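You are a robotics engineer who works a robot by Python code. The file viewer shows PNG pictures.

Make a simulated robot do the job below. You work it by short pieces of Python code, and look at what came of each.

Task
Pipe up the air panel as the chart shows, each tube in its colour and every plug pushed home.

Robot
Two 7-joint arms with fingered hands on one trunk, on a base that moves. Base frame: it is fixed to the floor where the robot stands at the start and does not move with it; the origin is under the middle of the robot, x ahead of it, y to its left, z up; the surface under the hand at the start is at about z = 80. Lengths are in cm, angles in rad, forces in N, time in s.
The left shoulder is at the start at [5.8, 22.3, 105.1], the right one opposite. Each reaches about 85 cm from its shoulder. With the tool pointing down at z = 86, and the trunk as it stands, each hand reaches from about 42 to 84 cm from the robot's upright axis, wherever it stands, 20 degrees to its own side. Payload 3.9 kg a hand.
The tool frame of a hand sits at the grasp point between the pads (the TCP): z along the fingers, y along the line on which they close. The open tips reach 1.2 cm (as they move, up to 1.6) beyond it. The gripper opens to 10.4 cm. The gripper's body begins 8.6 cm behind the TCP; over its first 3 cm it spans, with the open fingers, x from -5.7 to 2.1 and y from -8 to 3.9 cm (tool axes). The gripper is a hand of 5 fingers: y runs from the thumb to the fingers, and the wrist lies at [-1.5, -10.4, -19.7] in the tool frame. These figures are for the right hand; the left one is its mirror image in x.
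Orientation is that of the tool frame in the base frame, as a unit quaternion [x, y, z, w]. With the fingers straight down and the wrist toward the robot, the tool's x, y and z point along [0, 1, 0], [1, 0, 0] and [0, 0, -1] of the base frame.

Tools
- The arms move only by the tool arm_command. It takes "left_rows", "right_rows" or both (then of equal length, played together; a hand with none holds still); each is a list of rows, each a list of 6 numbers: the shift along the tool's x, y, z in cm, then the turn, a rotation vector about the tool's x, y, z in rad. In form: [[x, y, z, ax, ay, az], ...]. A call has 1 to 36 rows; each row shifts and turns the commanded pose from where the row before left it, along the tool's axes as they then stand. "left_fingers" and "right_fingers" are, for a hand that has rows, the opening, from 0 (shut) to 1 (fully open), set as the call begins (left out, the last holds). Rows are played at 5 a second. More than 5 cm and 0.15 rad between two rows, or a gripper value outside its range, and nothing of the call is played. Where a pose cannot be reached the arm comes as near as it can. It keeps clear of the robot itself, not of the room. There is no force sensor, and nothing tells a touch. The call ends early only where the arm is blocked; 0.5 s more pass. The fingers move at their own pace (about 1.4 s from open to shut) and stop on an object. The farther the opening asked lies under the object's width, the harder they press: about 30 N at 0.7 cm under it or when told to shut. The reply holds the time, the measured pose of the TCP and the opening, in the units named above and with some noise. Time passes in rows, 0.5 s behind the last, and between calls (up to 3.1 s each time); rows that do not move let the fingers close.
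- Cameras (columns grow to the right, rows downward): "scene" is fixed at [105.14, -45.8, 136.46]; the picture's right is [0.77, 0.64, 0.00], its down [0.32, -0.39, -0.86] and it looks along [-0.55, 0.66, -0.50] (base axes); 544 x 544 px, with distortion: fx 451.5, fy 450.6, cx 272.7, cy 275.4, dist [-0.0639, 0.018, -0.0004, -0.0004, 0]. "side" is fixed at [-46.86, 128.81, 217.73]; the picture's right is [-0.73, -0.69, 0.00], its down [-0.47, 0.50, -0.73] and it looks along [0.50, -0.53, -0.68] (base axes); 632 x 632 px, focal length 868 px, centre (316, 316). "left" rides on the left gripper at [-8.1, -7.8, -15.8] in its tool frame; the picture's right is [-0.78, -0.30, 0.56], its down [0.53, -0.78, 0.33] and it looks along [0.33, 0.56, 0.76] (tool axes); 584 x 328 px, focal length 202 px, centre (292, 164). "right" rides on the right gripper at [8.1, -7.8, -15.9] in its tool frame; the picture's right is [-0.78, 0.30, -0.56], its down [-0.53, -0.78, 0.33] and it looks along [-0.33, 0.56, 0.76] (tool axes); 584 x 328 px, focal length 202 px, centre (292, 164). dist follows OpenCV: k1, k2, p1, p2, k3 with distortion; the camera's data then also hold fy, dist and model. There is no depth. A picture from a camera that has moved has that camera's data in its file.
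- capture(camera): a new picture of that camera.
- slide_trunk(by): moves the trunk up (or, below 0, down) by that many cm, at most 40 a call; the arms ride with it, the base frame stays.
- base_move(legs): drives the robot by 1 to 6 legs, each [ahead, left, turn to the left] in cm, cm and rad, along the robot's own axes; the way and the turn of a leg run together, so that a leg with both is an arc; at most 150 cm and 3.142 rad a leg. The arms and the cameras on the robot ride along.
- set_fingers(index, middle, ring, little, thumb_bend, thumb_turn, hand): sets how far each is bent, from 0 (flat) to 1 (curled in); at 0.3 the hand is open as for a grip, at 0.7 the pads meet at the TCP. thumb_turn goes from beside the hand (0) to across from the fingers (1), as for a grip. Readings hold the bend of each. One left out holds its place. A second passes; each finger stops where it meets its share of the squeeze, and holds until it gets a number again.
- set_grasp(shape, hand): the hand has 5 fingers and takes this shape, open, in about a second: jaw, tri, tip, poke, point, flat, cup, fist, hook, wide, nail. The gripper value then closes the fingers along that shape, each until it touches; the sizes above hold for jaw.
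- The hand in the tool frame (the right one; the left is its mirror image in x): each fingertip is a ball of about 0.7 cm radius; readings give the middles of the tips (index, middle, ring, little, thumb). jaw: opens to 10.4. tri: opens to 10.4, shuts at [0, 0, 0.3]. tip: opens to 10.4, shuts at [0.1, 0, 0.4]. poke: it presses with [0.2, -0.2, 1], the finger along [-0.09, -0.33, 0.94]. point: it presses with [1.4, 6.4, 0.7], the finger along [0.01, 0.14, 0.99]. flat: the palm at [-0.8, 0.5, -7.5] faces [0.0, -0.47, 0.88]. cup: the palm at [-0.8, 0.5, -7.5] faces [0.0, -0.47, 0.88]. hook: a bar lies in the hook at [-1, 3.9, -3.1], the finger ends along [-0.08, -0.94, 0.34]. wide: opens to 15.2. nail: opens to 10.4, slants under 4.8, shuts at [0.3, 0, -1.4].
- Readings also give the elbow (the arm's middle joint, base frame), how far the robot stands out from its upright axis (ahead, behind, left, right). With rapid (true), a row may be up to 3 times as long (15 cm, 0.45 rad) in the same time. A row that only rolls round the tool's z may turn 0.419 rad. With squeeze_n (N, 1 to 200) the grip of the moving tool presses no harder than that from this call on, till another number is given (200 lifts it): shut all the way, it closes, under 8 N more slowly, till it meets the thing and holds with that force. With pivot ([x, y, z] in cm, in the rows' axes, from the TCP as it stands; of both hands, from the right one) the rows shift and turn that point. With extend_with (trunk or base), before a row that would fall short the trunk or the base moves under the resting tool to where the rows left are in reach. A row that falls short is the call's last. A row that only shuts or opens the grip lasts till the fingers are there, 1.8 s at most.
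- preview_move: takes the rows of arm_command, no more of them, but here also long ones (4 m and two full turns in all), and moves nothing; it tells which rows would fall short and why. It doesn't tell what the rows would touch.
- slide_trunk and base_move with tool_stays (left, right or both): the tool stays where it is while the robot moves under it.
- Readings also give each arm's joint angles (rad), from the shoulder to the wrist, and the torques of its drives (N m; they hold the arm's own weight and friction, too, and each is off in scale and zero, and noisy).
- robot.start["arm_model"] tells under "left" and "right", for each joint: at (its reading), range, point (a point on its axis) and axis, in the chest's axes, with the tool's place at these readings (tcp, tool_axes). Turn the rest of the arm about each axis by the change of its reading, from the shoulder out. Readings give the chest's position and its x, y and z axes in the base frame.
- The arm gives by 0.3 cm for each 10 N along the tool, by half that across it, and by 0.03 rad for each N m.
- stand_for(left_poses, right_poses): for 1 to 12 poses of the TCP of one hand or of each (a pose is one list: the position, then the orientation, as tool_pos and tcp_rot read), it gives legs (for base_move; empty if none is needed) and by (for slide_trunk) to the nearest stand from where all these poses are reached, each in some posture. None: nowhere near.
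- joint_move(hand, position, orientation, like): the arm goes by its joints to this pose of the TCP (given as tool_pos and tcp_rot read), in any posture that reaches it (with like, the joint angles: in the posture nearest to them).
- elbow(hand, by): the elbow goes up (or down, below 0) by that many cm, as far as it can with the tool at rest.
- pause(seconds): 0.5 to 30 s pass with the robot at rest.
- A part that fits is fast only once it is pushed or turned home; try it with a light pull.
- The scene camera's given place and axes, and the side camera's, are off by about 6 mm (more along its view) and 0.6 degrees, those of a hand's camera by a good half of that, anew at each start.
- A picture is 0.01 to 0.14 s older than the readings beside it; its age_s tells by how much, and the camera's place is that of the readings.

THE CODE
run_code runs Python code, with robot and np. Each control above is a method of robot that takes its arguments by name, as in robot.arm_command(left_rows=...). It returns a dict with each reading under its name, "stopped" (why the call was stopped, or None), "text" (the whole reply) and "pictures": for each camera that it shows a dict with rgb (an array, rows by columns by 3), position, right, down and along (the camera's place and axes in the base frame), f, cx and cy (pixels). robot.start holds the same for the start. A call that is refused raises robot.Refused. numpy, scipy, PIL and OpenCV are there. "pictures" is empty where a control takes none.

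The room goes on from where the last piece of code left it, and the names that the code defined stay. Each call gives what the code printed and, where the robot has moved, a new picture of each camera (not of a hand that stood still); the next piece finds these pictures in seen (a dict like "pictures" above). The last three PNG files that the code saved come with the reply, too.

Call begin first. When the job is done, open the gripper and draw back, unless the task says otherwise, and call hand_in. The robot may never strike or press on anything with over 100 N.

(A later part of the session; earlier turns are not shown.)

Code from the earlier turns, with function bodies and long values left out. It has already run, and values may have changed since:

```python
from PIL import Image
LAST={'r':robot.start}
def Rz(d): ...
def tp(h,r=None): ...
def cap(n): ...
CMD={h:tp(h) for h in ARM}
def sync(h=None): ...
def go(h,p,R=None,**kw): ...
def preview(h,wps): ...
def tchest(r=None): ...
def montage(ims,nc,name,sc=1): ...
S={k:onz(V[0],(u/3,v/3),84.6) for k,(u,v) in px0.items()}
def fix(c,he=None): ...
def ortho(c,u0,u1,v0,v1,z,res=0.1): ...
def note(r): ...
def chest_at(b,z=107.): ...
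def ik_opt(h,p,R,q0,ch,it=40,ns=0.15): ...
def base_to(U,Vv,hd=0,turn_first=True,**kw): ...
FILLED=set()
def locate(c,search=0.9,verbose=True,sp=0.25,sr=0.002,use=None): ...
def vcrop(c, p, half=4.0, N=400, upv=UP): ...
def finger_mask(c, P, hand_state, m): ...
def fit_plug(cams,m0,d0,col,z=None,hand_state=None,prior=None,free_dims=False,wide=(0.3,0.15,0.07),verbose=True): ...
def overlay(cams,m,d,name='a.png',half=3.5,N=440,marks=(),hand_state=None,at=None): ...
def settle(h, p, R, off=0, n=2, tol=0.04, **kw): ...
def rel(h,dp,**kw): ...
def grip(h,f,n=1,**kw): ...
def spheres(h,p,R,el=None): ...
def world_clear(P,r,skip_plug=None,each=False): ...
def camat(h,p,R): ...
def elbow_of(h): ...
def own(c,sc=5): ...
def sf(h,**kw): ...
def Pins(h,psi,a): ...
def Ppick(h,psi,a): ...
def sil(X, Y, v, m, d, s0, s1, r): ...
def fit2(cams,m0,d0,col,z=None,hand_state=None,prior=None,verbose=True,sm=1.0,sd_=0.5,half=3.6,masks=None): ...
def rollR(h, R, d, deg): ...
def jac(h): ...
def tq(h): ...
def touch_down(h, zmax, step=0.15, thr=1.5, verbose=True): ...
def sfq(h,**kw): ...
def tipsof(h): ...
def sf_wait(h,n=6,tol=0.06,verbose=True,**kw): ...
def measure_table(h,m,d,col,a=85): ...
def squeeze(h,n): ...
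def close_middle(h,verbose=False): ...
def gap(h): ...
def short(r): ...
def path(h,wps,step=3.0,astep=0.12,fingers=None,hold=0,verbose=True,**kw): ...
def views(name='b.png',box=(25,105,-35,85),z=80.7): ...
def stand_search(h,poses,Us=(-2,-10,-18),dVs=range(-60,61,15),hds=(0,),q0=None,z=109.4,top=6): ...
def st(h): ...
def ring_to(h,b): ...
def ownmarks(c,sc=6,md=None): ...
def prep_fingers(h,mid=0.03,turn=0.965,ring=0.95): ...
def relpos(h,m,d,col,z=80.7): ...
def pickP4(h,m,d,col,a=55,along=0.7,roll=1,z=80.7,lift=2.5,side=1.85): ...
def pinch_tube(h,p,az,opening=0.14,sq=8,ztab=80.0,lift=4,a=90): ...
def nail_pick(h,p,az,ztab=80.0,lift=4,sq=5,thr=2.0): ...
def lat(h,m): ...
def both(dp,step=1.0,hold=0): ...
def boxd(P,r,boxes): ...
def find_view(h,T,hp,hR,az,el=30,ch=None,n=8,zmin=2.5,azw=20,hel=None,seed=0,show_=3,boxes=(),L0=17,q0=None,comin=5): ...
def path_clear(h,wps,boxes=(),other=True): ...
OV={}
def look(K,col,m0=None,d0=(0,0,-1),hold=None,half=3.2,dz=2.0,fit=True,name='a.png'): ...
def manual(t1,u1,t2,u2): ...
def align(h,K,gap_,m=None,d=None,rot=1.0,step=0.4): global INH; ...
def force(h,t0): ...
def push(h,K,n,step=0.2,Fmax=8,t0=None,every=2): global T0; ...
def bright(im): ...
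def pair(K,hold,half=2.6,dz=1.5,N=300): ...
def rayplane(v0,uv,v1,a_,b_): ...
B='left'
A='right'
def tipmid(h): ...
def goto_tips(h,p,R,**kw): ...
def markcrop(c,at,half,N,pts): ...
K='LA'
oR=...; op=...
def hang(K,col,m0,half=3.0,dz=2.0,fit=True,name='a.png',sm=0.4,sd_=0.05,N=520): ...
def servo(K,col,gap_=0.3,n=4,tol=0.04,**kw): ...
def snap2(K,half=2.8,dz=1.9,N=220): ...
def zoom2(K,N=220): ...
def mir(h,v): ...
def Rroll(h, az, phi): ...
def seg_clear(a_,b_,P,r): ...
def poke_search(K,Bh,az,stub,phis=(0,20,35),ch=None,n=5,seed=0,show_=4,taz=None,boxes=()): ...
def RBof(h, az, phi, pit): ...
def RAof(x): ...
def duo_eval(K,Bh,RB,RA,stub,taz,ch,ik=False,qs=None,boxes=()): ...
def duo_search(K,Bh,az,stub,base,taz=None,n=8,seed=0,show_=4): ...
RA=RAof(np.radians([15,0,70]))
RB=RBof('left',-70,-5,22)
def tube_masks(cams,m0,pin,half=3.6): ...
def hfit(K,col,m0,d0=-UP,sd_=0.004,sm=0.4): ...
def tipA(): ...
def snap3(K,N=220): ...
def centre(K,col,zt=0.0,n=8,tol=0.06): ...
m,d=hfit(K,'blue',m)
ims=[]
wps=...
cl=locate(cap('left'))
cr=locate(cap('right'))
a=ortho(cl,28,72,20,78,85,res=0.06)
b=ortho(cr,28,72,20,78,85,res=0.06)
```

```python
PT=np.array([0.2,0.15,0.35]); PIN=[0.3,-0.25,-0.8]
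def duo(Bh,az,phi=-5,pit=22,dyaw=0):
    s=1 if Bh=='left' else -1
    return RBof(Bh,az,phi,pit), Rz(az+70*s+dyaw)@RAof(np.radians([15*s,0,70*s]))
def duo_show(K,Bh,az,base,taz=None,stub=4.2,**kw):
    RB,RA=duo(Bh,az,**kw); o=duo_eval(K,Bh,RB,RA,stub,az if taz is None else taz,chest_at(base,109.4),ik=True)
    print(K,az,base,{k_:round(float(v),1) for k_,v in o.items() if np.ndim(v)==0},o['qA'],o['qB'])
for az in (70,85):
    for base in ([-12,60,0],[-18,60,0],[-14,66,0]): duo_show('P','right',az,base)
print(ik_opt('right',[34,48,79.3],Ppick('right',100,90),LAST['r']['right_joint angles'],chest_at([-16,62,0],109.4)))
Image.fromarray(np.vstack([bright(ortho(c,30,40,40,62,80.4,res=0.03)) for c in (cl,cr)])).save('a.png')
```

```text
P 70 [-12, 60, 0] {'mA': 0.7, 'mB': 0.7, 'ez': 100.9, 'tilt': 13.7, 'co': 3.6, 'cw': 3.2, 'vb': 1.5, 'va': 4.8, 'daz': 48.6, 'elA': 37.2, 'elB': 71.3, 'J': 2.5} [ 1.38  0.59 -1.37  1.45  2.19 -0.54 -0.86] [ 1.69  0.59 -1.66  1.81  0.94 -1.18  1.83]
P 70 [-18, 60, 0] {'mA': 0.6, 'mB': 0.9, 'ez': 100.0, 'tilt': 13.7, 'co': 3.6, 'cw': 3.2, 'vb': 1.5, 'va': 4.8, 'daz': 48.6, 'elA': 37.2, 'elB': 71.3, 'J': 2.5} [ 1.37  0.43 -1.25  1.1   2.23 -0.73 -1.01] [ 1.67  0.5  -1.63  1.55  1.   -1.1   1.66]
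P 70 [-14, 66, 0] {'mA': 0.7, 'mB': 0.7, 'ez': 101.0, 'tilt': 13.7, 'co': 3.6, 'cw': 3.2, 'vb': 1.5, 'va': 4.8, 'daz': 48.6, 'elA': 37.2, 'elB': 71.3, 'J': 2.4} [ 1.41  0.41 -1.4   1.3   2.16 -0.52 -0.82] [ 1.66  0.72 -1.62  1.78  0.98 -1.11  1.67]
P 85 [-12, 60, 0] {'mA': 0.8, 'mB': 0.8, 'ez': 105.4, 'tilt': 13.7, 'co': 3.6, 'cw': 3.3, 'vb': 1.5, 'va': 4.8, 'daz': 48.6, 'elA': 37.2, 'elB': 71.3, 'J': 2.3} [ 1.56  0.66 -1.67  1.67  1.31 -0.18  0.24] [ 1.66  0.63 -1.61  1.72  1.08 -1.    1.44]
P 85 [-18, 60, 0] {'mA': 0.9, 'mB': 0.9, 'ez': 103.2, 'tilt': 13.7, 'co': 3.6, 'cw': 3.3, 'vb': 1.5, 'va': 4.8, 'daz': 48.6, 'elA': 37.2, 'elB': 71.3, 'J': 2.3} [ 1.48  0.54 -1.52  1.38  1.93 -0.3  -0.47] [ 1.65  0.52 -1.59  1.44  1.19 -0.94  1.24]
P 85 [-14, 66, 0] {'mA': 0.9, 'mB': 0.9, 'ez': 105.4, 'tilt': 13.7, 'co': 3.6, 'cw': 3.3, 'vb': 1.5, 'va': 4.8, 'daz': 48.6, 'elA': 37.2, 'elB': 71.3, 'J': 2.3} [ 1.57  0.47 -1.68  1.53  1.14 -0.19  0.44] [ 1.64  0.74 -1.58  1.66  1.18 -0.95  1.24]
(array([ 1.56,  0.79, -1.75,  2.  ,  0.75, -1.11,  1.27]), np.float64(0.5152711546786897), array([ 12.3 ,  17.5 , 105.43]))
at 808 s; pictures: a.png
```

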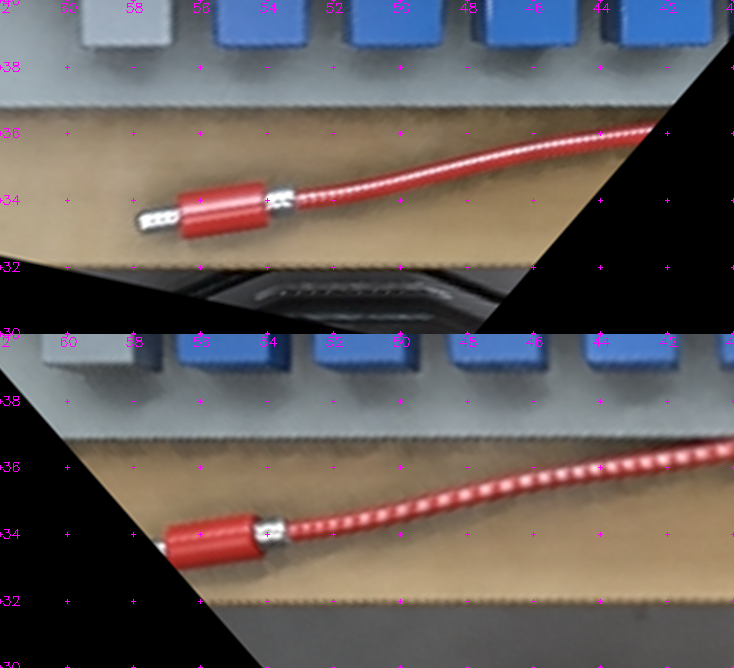

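```python
base_to(-12,42)
go('right',[38.5,19,90],Ppick('right',93,90),hold=1)
cr=locate(cap('right')); Image.fromarray(bright(ortho(cr,32,50,2,32,80.8,res=0.03))).save('a.png')
```

```text
base [-11.7   41.67] 0.3
right at [38.29 19.08 89.8 ] err [-0.21  0.08 -0.2 ] [-0.23  0.11 -0.17] w 1.75 q [ 1.32  1.   -1.12  2.08  0.94 -1.42  0.96]
right locate n 6 rms 0.05 true-read at tcp [ 0.02  0.03 -0.09] rot [-0.03 -0.13  0.05]
at 812 s; pictures: scene, right, left, side, a.png
```

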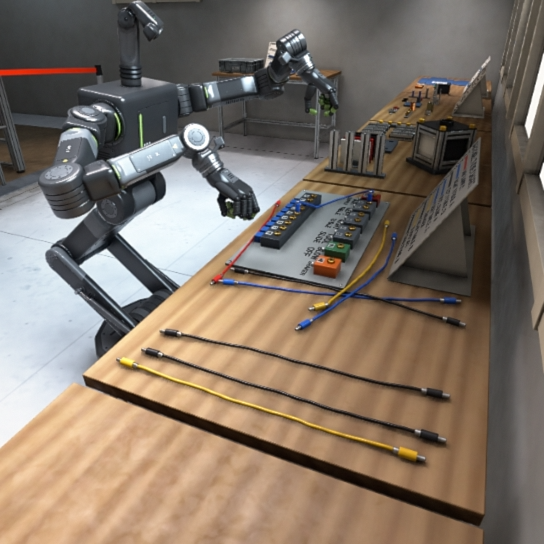

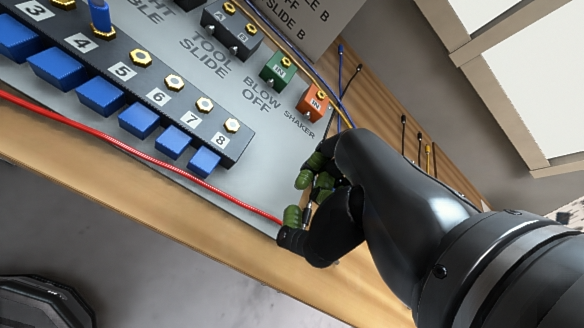

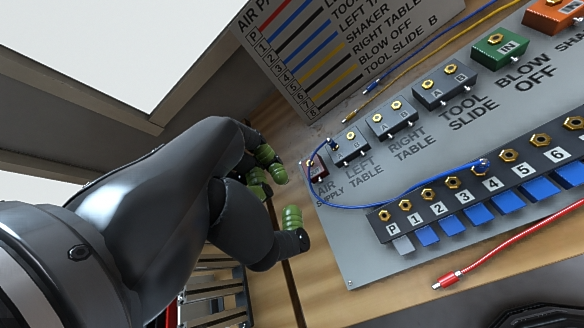

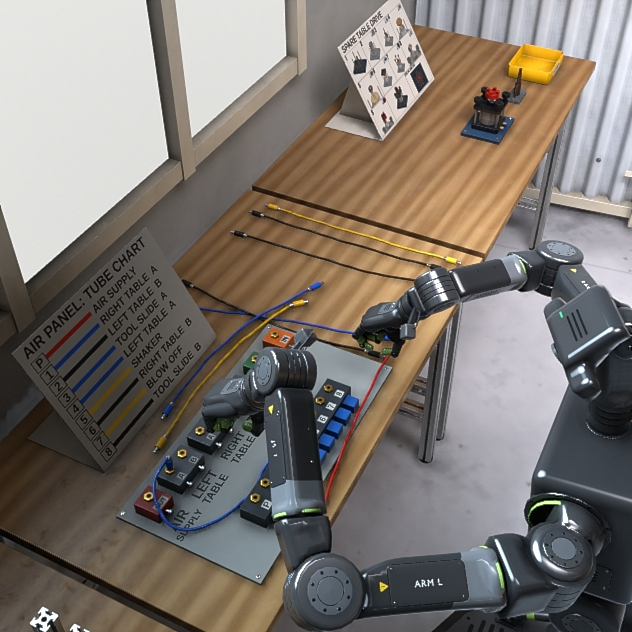

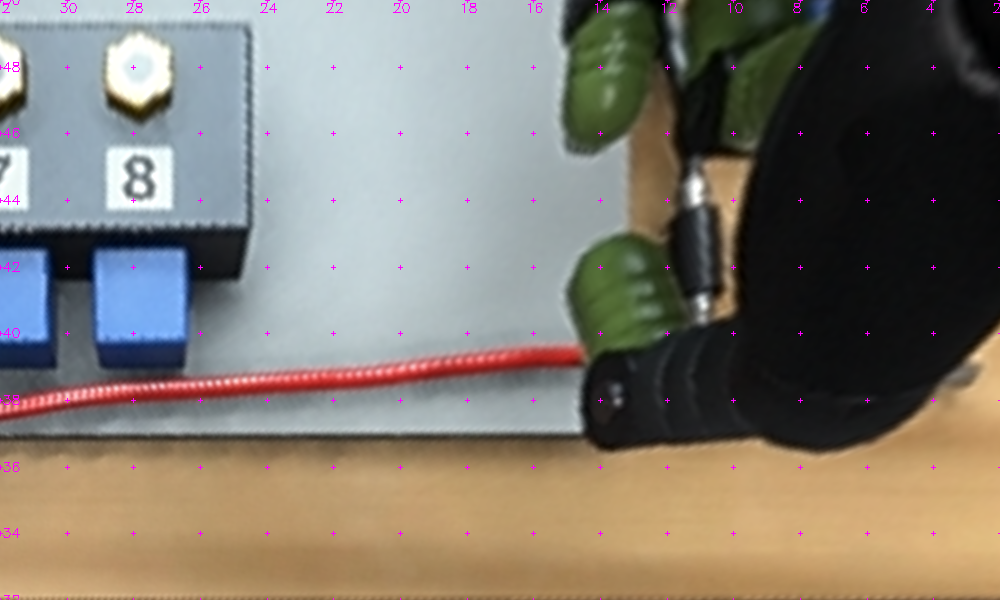

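```python
nail_pick('right',[38.95,19.5],94,ztab=80.5,lift=5,sq=6)
print(preview('right',[([42,19.5,104],CMD['right'][1])]).get('text','')[:200])
```

```text
touch True [0.14 0.2  0.45]
right width 0.26 tips [0.42, 0.74, -1.28] [0.21, -1.05, -1.51] err [-0.03  0.16  0.35]
t 818.6 w 0.26 I [ 0.42  0.74 -1.28] M [-0.97 -0.36 -4.61] R [-2.51 -0.78 -5.49] T [ 0.21 -1.05 -1.51]
t 820.7 w 0.0 I [ 0.35  0.55 -1.32] M [-0.83 -0.2  -5.94] R [-2.46 -0.49 -6.49] T [ 0.28 -0.99 -1.46]
every row is in reach
right fingertips at the last pose, as now bent (base frame): [[35.1, 31.1, 105.3], [34.8, 29.6, 109.9], [35.1, 28.0, 110.5], [35.4, 26.9, 111.0], [33.6, 30.5, 105.5]]
at 821 s; pictures: scene, right, side, a.png
```

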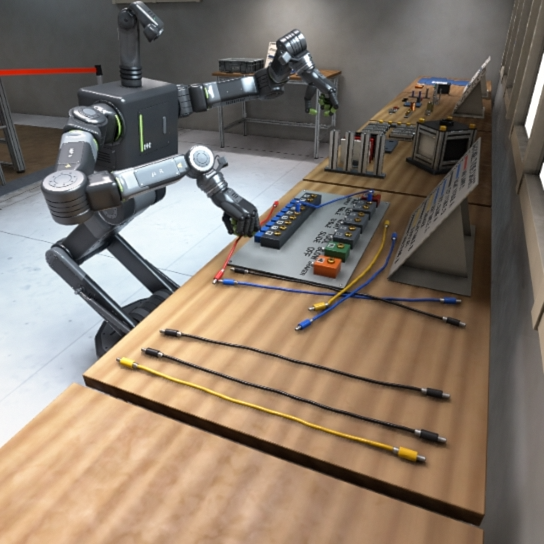

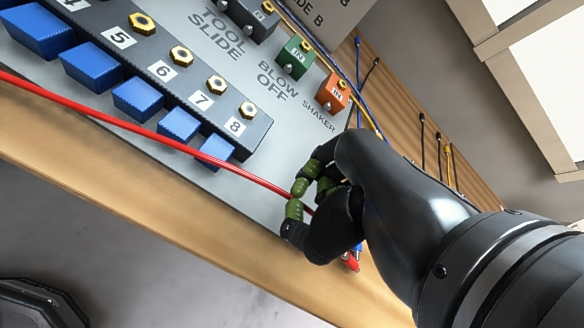

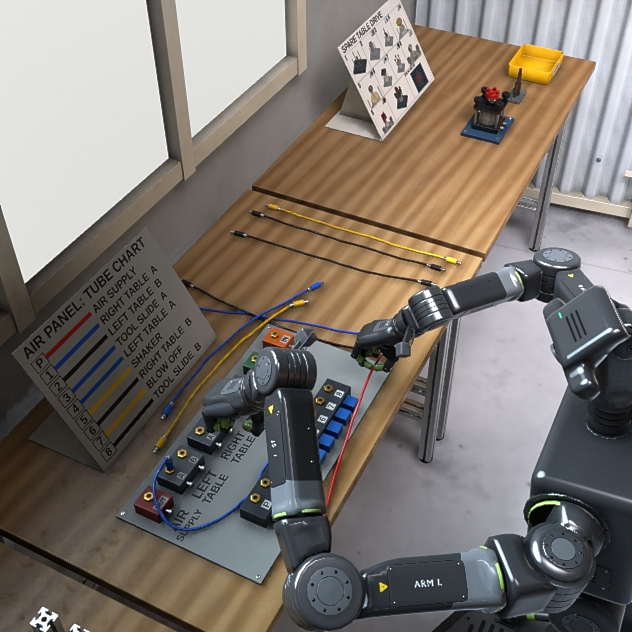

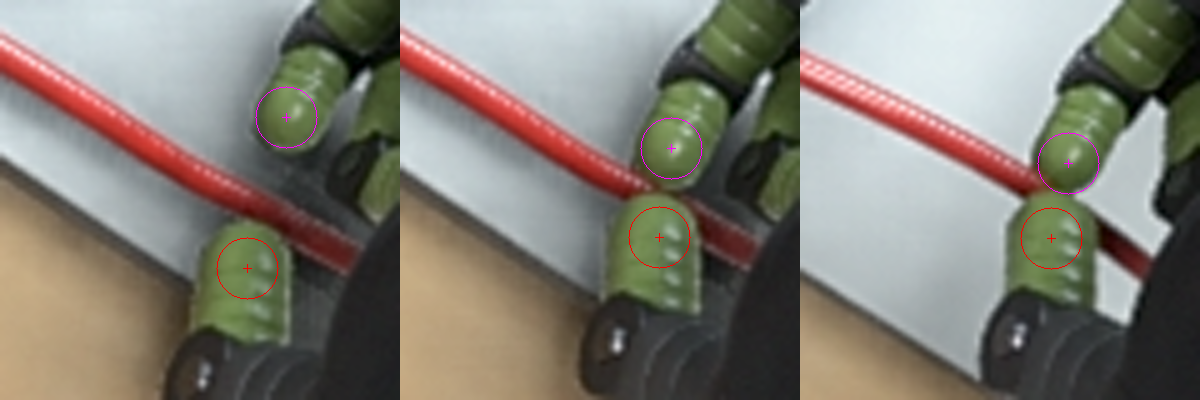

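```python
go('right',[44,18,106],Ppick('right',90,90),step=1.5)
r=note(robot.slide_trunk(by=14)); sync(); print(tp('right')[0],tchest()[0]); st('right')
def wide(p,half=25,N=520,cams=('scene','side'),name='a.png'):
    VS=[vcrop(fix(cap(n)),p,half,N) for n in cams]; montage([bright(v['rgb']) for v in VS],len(VS),name); return VS
VS=wide([44,25,100])
```

```text
right at [ 43.98  17.82 105.95] err [-0.02 -0.18 -0.05] [ 0.11  0.23 -0.13] w 0.0 q [ 1.68  0.82 -1.01  1.72  1.15 -1.68  0.76]
[ 43.95  17.97 119.78] [-14.33  41.68 123.88]
t 828.0 w 0.0 I [ 0.35  0.55 -1.32] M [-0.83 -0.2  -5.94] R [-2.46 -0.49 -6.49] T [ 0.32 -0.98 -1.42]
at 828 s; pictures: scene, right, left, side, a.png
```

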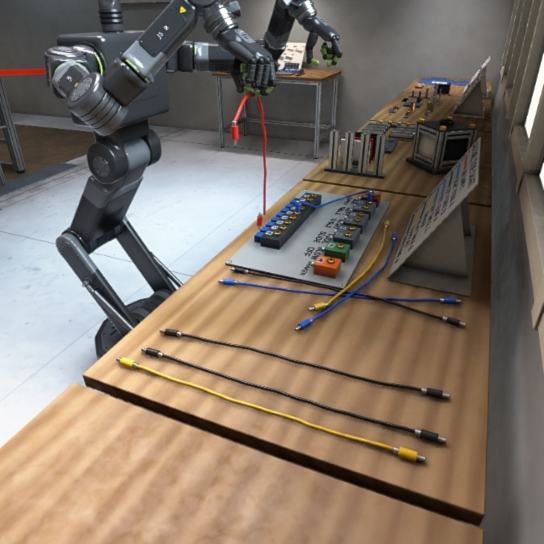

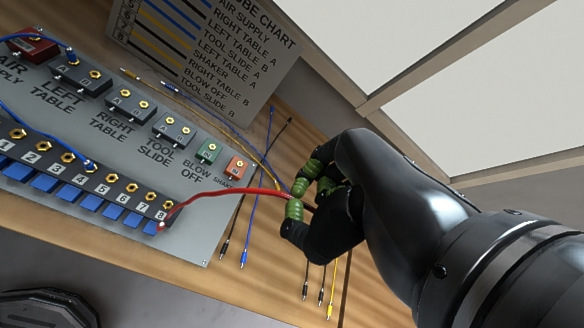

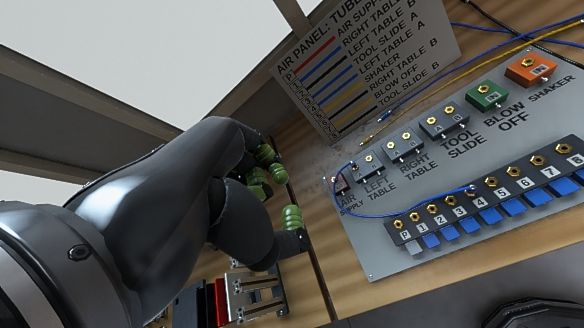

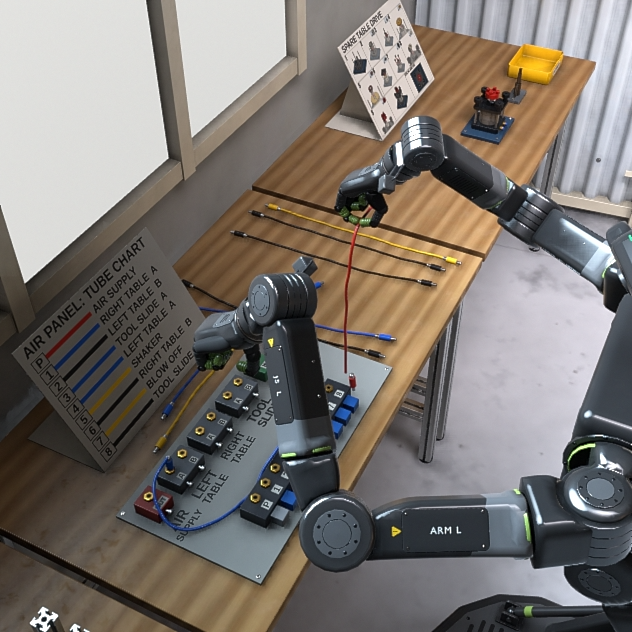

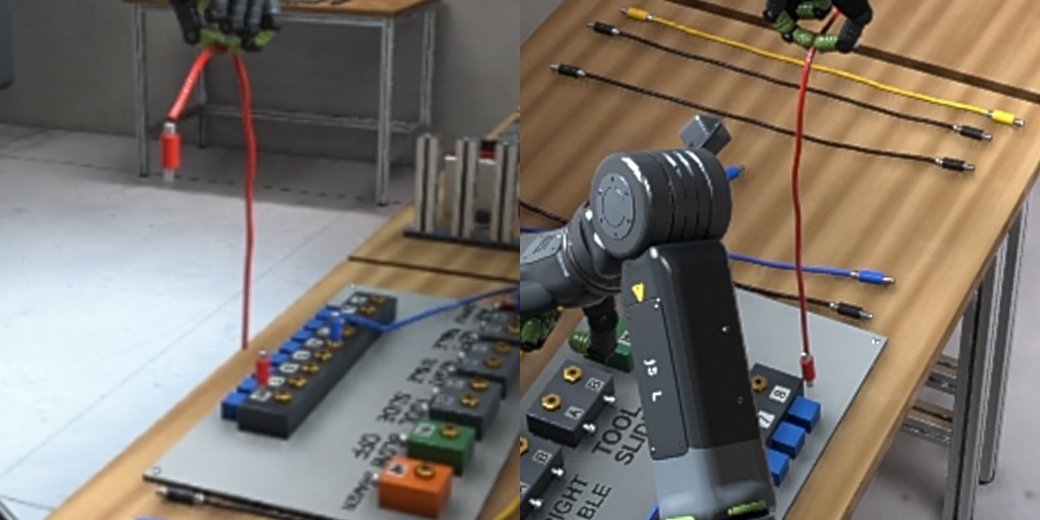

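```python
ims=[]
for i in range(4):
    note(robot.pause(seconds=1.1)); ims+= [bright(vcrop(fix(cap(n)),[42,28,88],8,330)['rgb']) for n in ('scene','side','right','left')]
montage(ims,4,'a.png')
```

```text
at 839 s; pictures: scene, side, a.png
```

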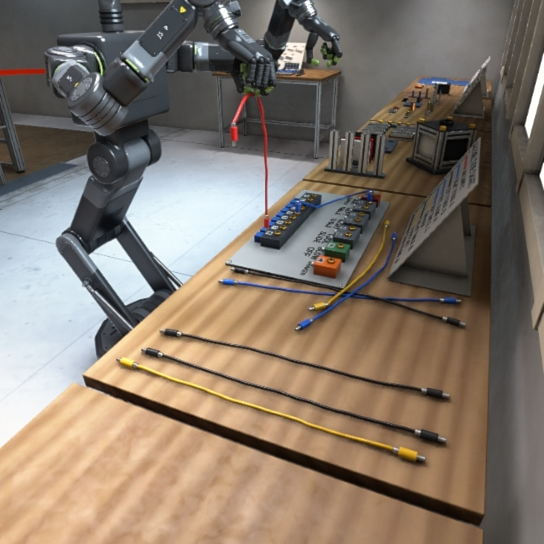

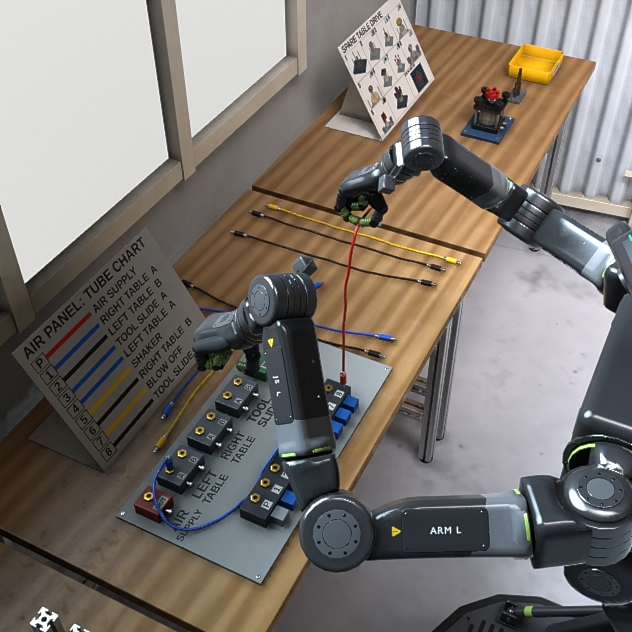

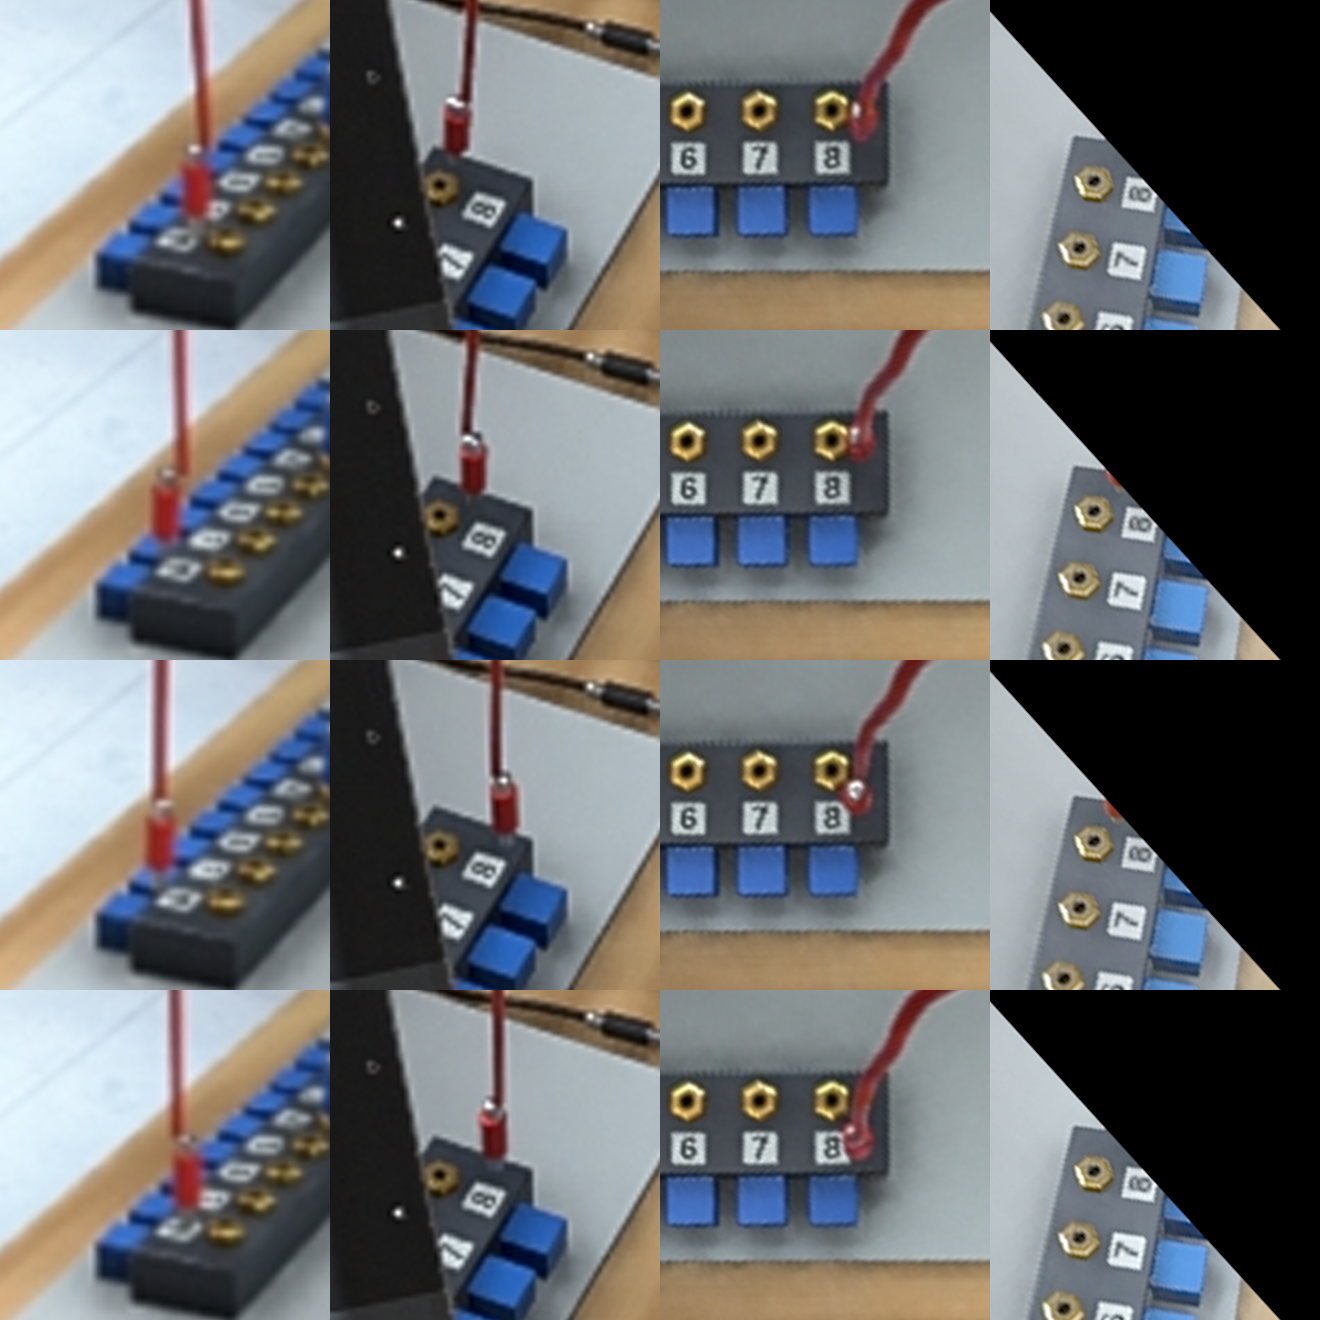

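```python
go('right',[51.5,20.5,119],None,step=1.0,hold=4)
go('right',[51.5,20.5,113.5],None,step=0.8,hold=2)
r=note(robot.slide_trunk(by=-8,tool_stays='right')); sync(); print(tp('right')[0],tchest()[0])
go('right',[51.5,10,106],Ppick('right',90,90),step=1.2)
r=note(robot.slide_trunk(by=-6,tool_stays='right')); sync(); print(tp('right')[0],tchest()[0])
base_to(-10,26,tool_stays='right')
path('right',[([51.5,0,96],Ppick('right',90,90)),([51.5,-7,86],None),([51.5,-7.5,81],None)],step=1.2)
VS=wide([50,8,82],half=28)
```

```text
right at [ 51.43  20.66 119.16] err [-0.07  0.16  0.16] [-0.12 -0.23  0.  ] w 0.0 q [ 1.46  0.46 -0.8   1.25  0.83 -1.65  0.49]
right at [ 51.59  20.64 113.69] err [0.09 0.14 0.19] [-0.12 -0.23  0.  ] w 0.0 q [ 1.34  0.5  -0.8   1.32  0.79 -1.58  0.52]
[ 51.57  20.6  113.74] [-13.02  41.65 115.7 ]
right at [ 51.38  10.09 105.91] err [-0.12  0.09 -0.09] [ 0.02  0.16 -0.13] w 0.0 q [ 1.35  0.68 -0.7   1.33  0.88 -1.56  0.35]
[ 51.35   9.97 106.07] [-11.34  41.7  109.86]
base [-9.81 26.65] 0.3
right at [51.31 -7.55 80.91] err [-0.19 -0.05 -0.09] [ 0.02  0.16 -0.13] w 0.0 q [ 0.95  0.82 -0.68  1.49  0.81 -1.21  0.4 ]
at 861 s; pictures: scene, right, left, side, a.png
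```

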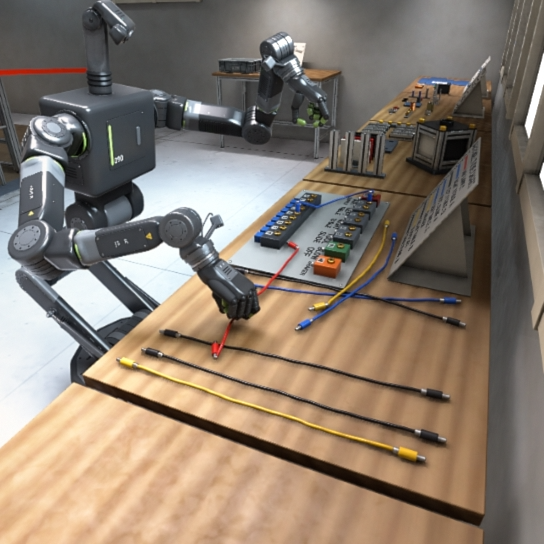

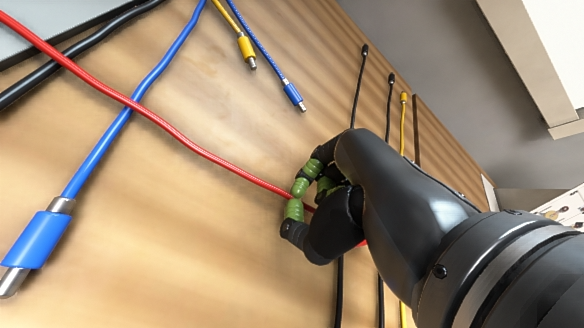

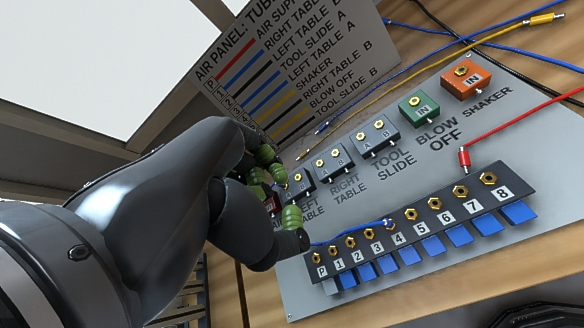

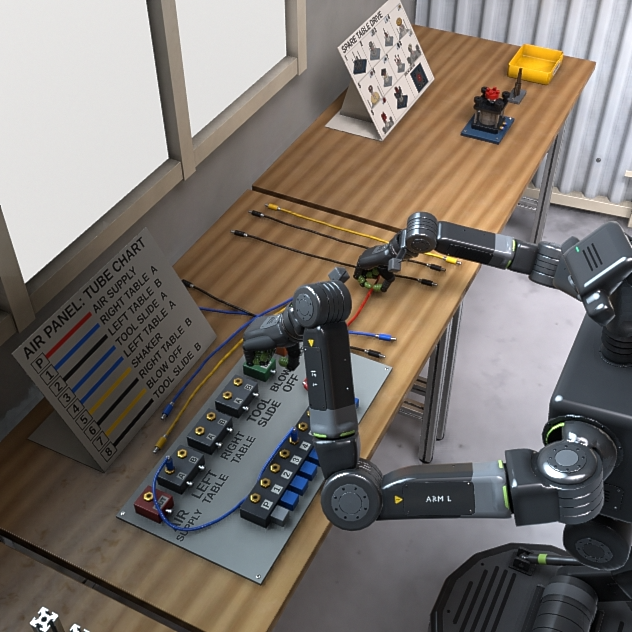

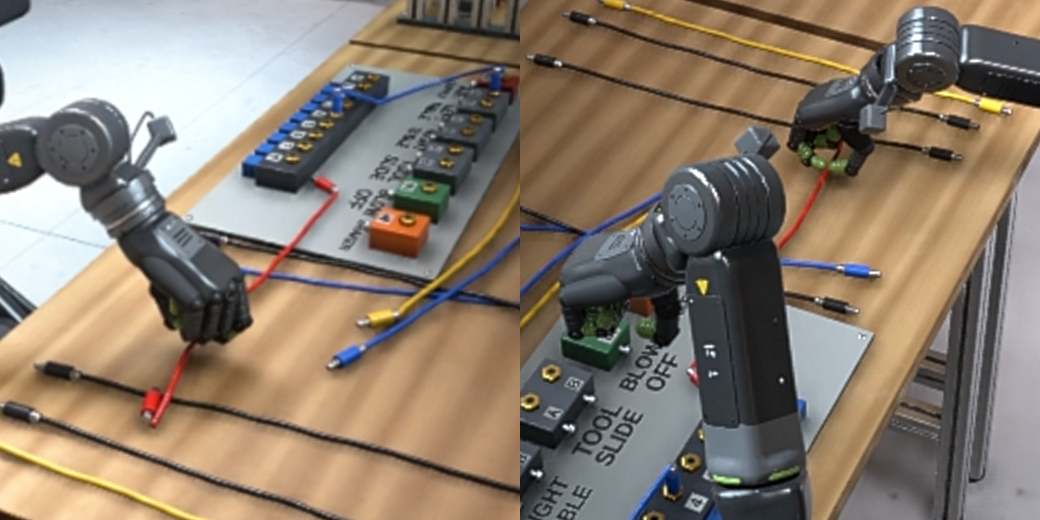

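```python
grip('right',0.17,4); rel('right',[0,0,14],step=1.5,verbose=False)
base_to(-11,44)
def survey(h,P,az,z=80.4,half=8,hz=11,off=4,name='a.png'):
    a_=np.radians(az); go(h,[P[0]-off*np.cos(a_),P[1]-off*np.sin(a_),z+hz],Ppick(h,az,90),hold=1,verbose=False)
    c=locate(cap(h)); OV['sv']=c
    Image.fromarray(bright(ortho(c,round(P[0])-half,round(P[0])+half,round(P[1])-half,round(P[1])+half,z,res=0.025))).save(name); return c
c=survey('right',[52,22],90,z=80.8)
```

```text
right width 1.91 tips [0.26, 1.66, -1.45] [0.26, -1.69, -1.47] err [-0.2  -0.07 -0.07]
base [-11.23  43.94] 0.2
right locate n 7 rms 0.04 true-read at tcp [ 0.01 -0.03 -0.12] rot [-0.07 -0.11 -0.02]
at 869 s; pictures: scene, right, left, side, a.png
```

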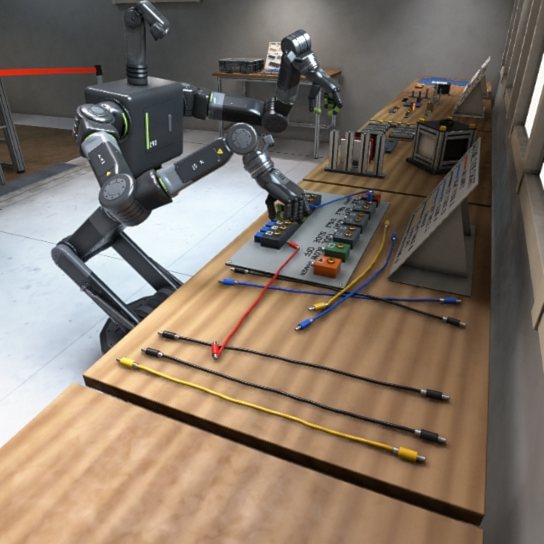

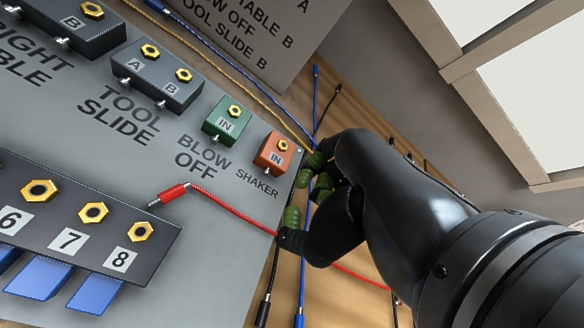

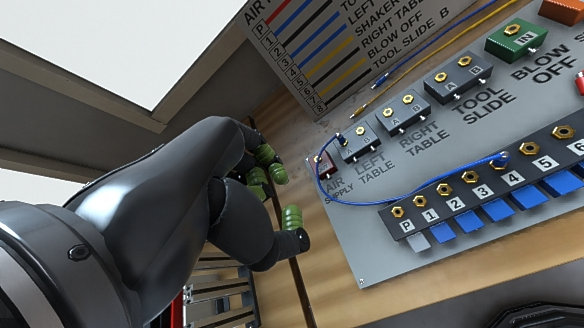

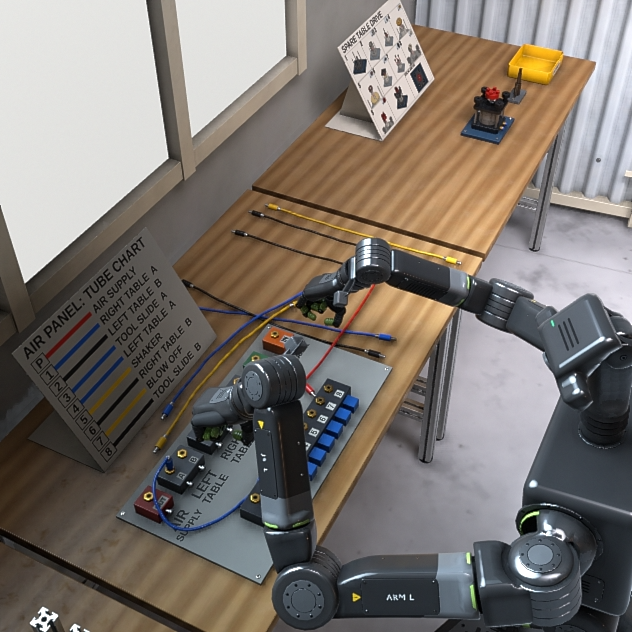

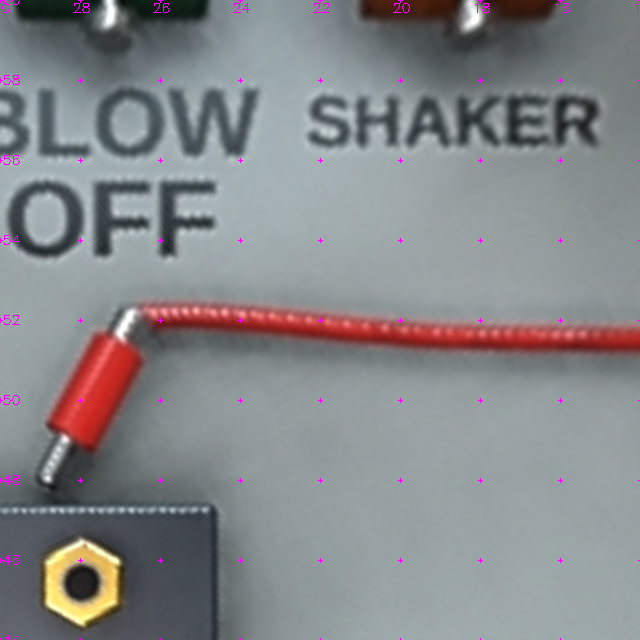

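```python
B='right';A='left';K='P';col='red'
for az in (95,105): duo_show('P','right',az,[-16,60,0])
note(robot.set_grasp(shape='poke',hand=A))
nail_pick(B,[51.85,22.4],85,ztab=80.5,lift=7,sq=6)
def pinch_of(h): return CMD[h][0]+CMD[h][1]@mir(h,PIN)
def go_pinch(h,p,R,**kw): return go(h,np.array(p,float)-R@mir(h,PIN),R,**kw)
go_pinch(B,[52,26,98],Ppick(B,90,90),step=1.2)
base_to(-16,60)
print(pinch_of(B),CMD[A][0])
```

```text
P 95 [-16, 60, 0] {'mA': 0.9, 'mB': 1.0, 'ez': 105.1, 'tilt': 13.7, 'co': 3.6, 'cw': 3.3, 'vb': 1.5, 'va': 4.8, 'daz': 48.6, 'elA': 37.2, 'elB': 71.3, 'J': 2.3} [ 1.55  0.59 -1.66  1.61  0.67 -0.27  0.93] [ 1.64  0.55 -1.58  1.43  1.33 -0.89  0.98]
P 105 [-16, 60, 0] {'mA': 0.8, 'mB': 0.9, 'ez': 105.2, 'tilt': 13.7, 'co': 3.6, 'cw': 3.5, 'vb': 1.5, 'va': 4.8, 'daz': 48.6, 'elA': 37.2, 'elB': 71.3, 'J': 2.3} [ 1.56  0.58 -1.68  1.71  0.3  -0.51  1.37] [ 1.63  0.51 -1.55  1.3   1.53 -0.88  0.63]
touch True [ 0.08 -0.05  0.47]
right width 0.8 tips [0.45, 0.91, -1.38] [0.33, -1.22, -1.47] err [ 0.15 -0.09  0.02]
t 876.2 w 0.8 I [ 0.45  0.91 -1.38] M [-0.87 -0.44 -4.79] R [-2.42 -0.74 -5.58] T [ 0.33 -1.22 -1.47]
t 878.5 w 0.02 I [ 0.37  0.53 -1.36] M [-0.78 -0.12 -5.87] R [-2.48 -0.42 -6.6 ] T [ 0.26 -0.94 -1.42]
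right at [52.18 25.69 97.26] err [-0.07 -0.01  0.06] [ 0.23 -0.11  0.19] w 0.02 q [ 1.35  0.49 -0.77  1.49  0.74 -1.64  0.61]
base [-15.94  59.79] 0.3
[47.16 41.38 97.93] [ 40.86  79.49 107.91]
at 892 s; pictures: scene, right, left, side, a.png
```

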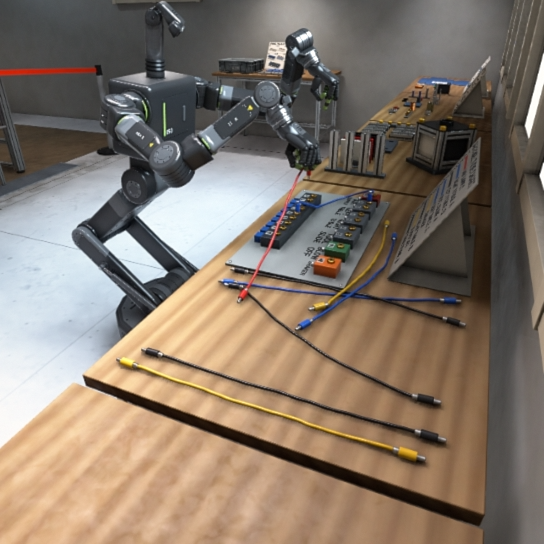

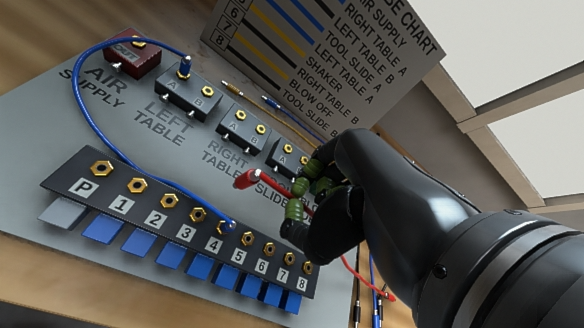

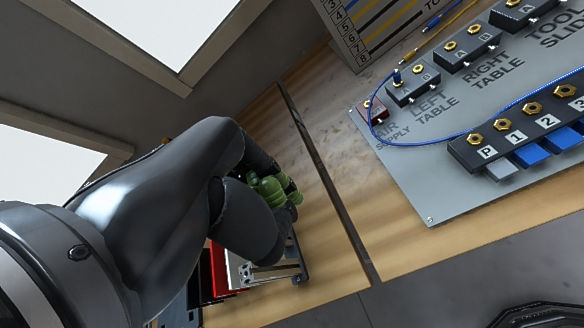

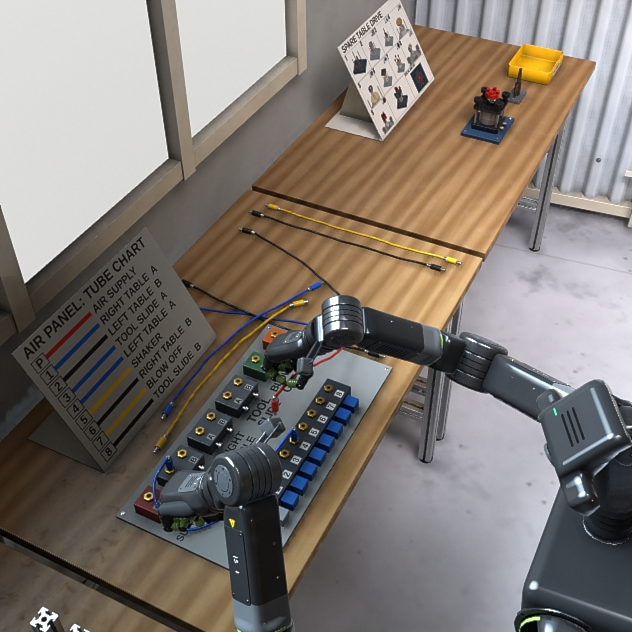

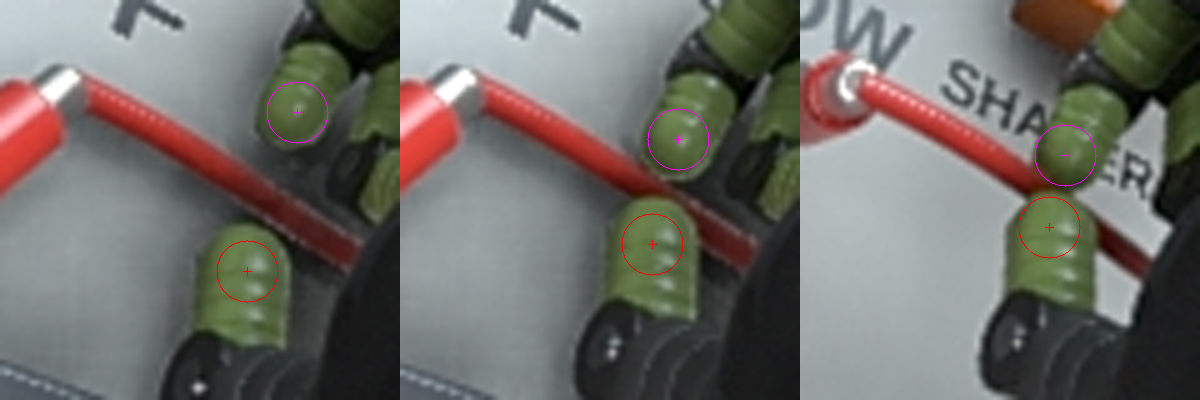

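```python
def tipA():
    c=OV['cams'][1]; p,R=c['tool_true']; return p+R@mir(A,PT)
def dirv(az): return np.array([np.cos(np.radians(az)),np.sin(np.radians(az)),0])
def setup_duo(K,col,az,taz=None,stub=4.2,hov=6.0,show=True,**kw):
    global RA,RB
    RB,RA=duo(B,az,**kw); taz=az if taz is None else taz
    pin=S[K]+[0,0,4.8+hov]-stub*dirv(taz)
    if not go_pinch(B,pin,RB,step=1.0,astep=0.06,verbose=False): return False
    pA=S[K]+[0,0,4.7]-RA@mir(A,PT); away=dirv(az); w1=pA+away*9+[0,0,11]; w2=pA+away*4+[0,0,7]
    if not path_clear(A,[(w1,RA),(w2,RA)]): print('A path not clear'); return False
    if not path(A,[(w1,RA),(w2,RA)],step=2.5,hold=3): return False
    p,R=tp(B); m0=p+R@mir(B,PIN)+stub*dirv(taz)+[0,0,-2.3]
    m,d=hfit(K,col,m0,sm=1.2); print('fit-prior',m-m0,'tip',m+2.6*d-S[K])
    if show: overlay(OV['cams'],m,d,half=5,N=400)
    return True
go_pinch(B,[49,50,101],Ppick(B,95,90),step=1.0)
setup_duo('P','red',100)
```

```text
right at [ 49.3   49.65 100.2 ] err [ 0.02 -0.07  0.  ] [-0.07  0.09 -0.36] w 0.02 q [ 1.48  0.27 -0.82  1.3   0.7  -1.64  0.6 ]
  to [ 43.47  67.39 100.54] joint margin/world/other/boxes [ 0.49 12.4  11.57  9.  ] q [ 1.59  0.85 -1.39  1.81  1.14 -0.51  0.52]
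  to [44.34 62.47 96.54] joint margin/world/other/boxes [ 0.72 10.07  6.32  9.  ] q [ 1.58  0.72 -1.5   1.76  0.85 -0.46  0.79]
left at [44.42 62.31 96.56] err [ 0.08 -0.16  0.02] [ 0.05 -0.01 -0.08] w 0.0 q [ 0.96  0.4  -0.58  1.77  0.84 -0.98  0.14]
fit-prior [ 0.39 -0.14  2.05] tip [ 0.45 -0.3   7.92]
at 902 s; pictures: scene, right, left, side, a.png
```

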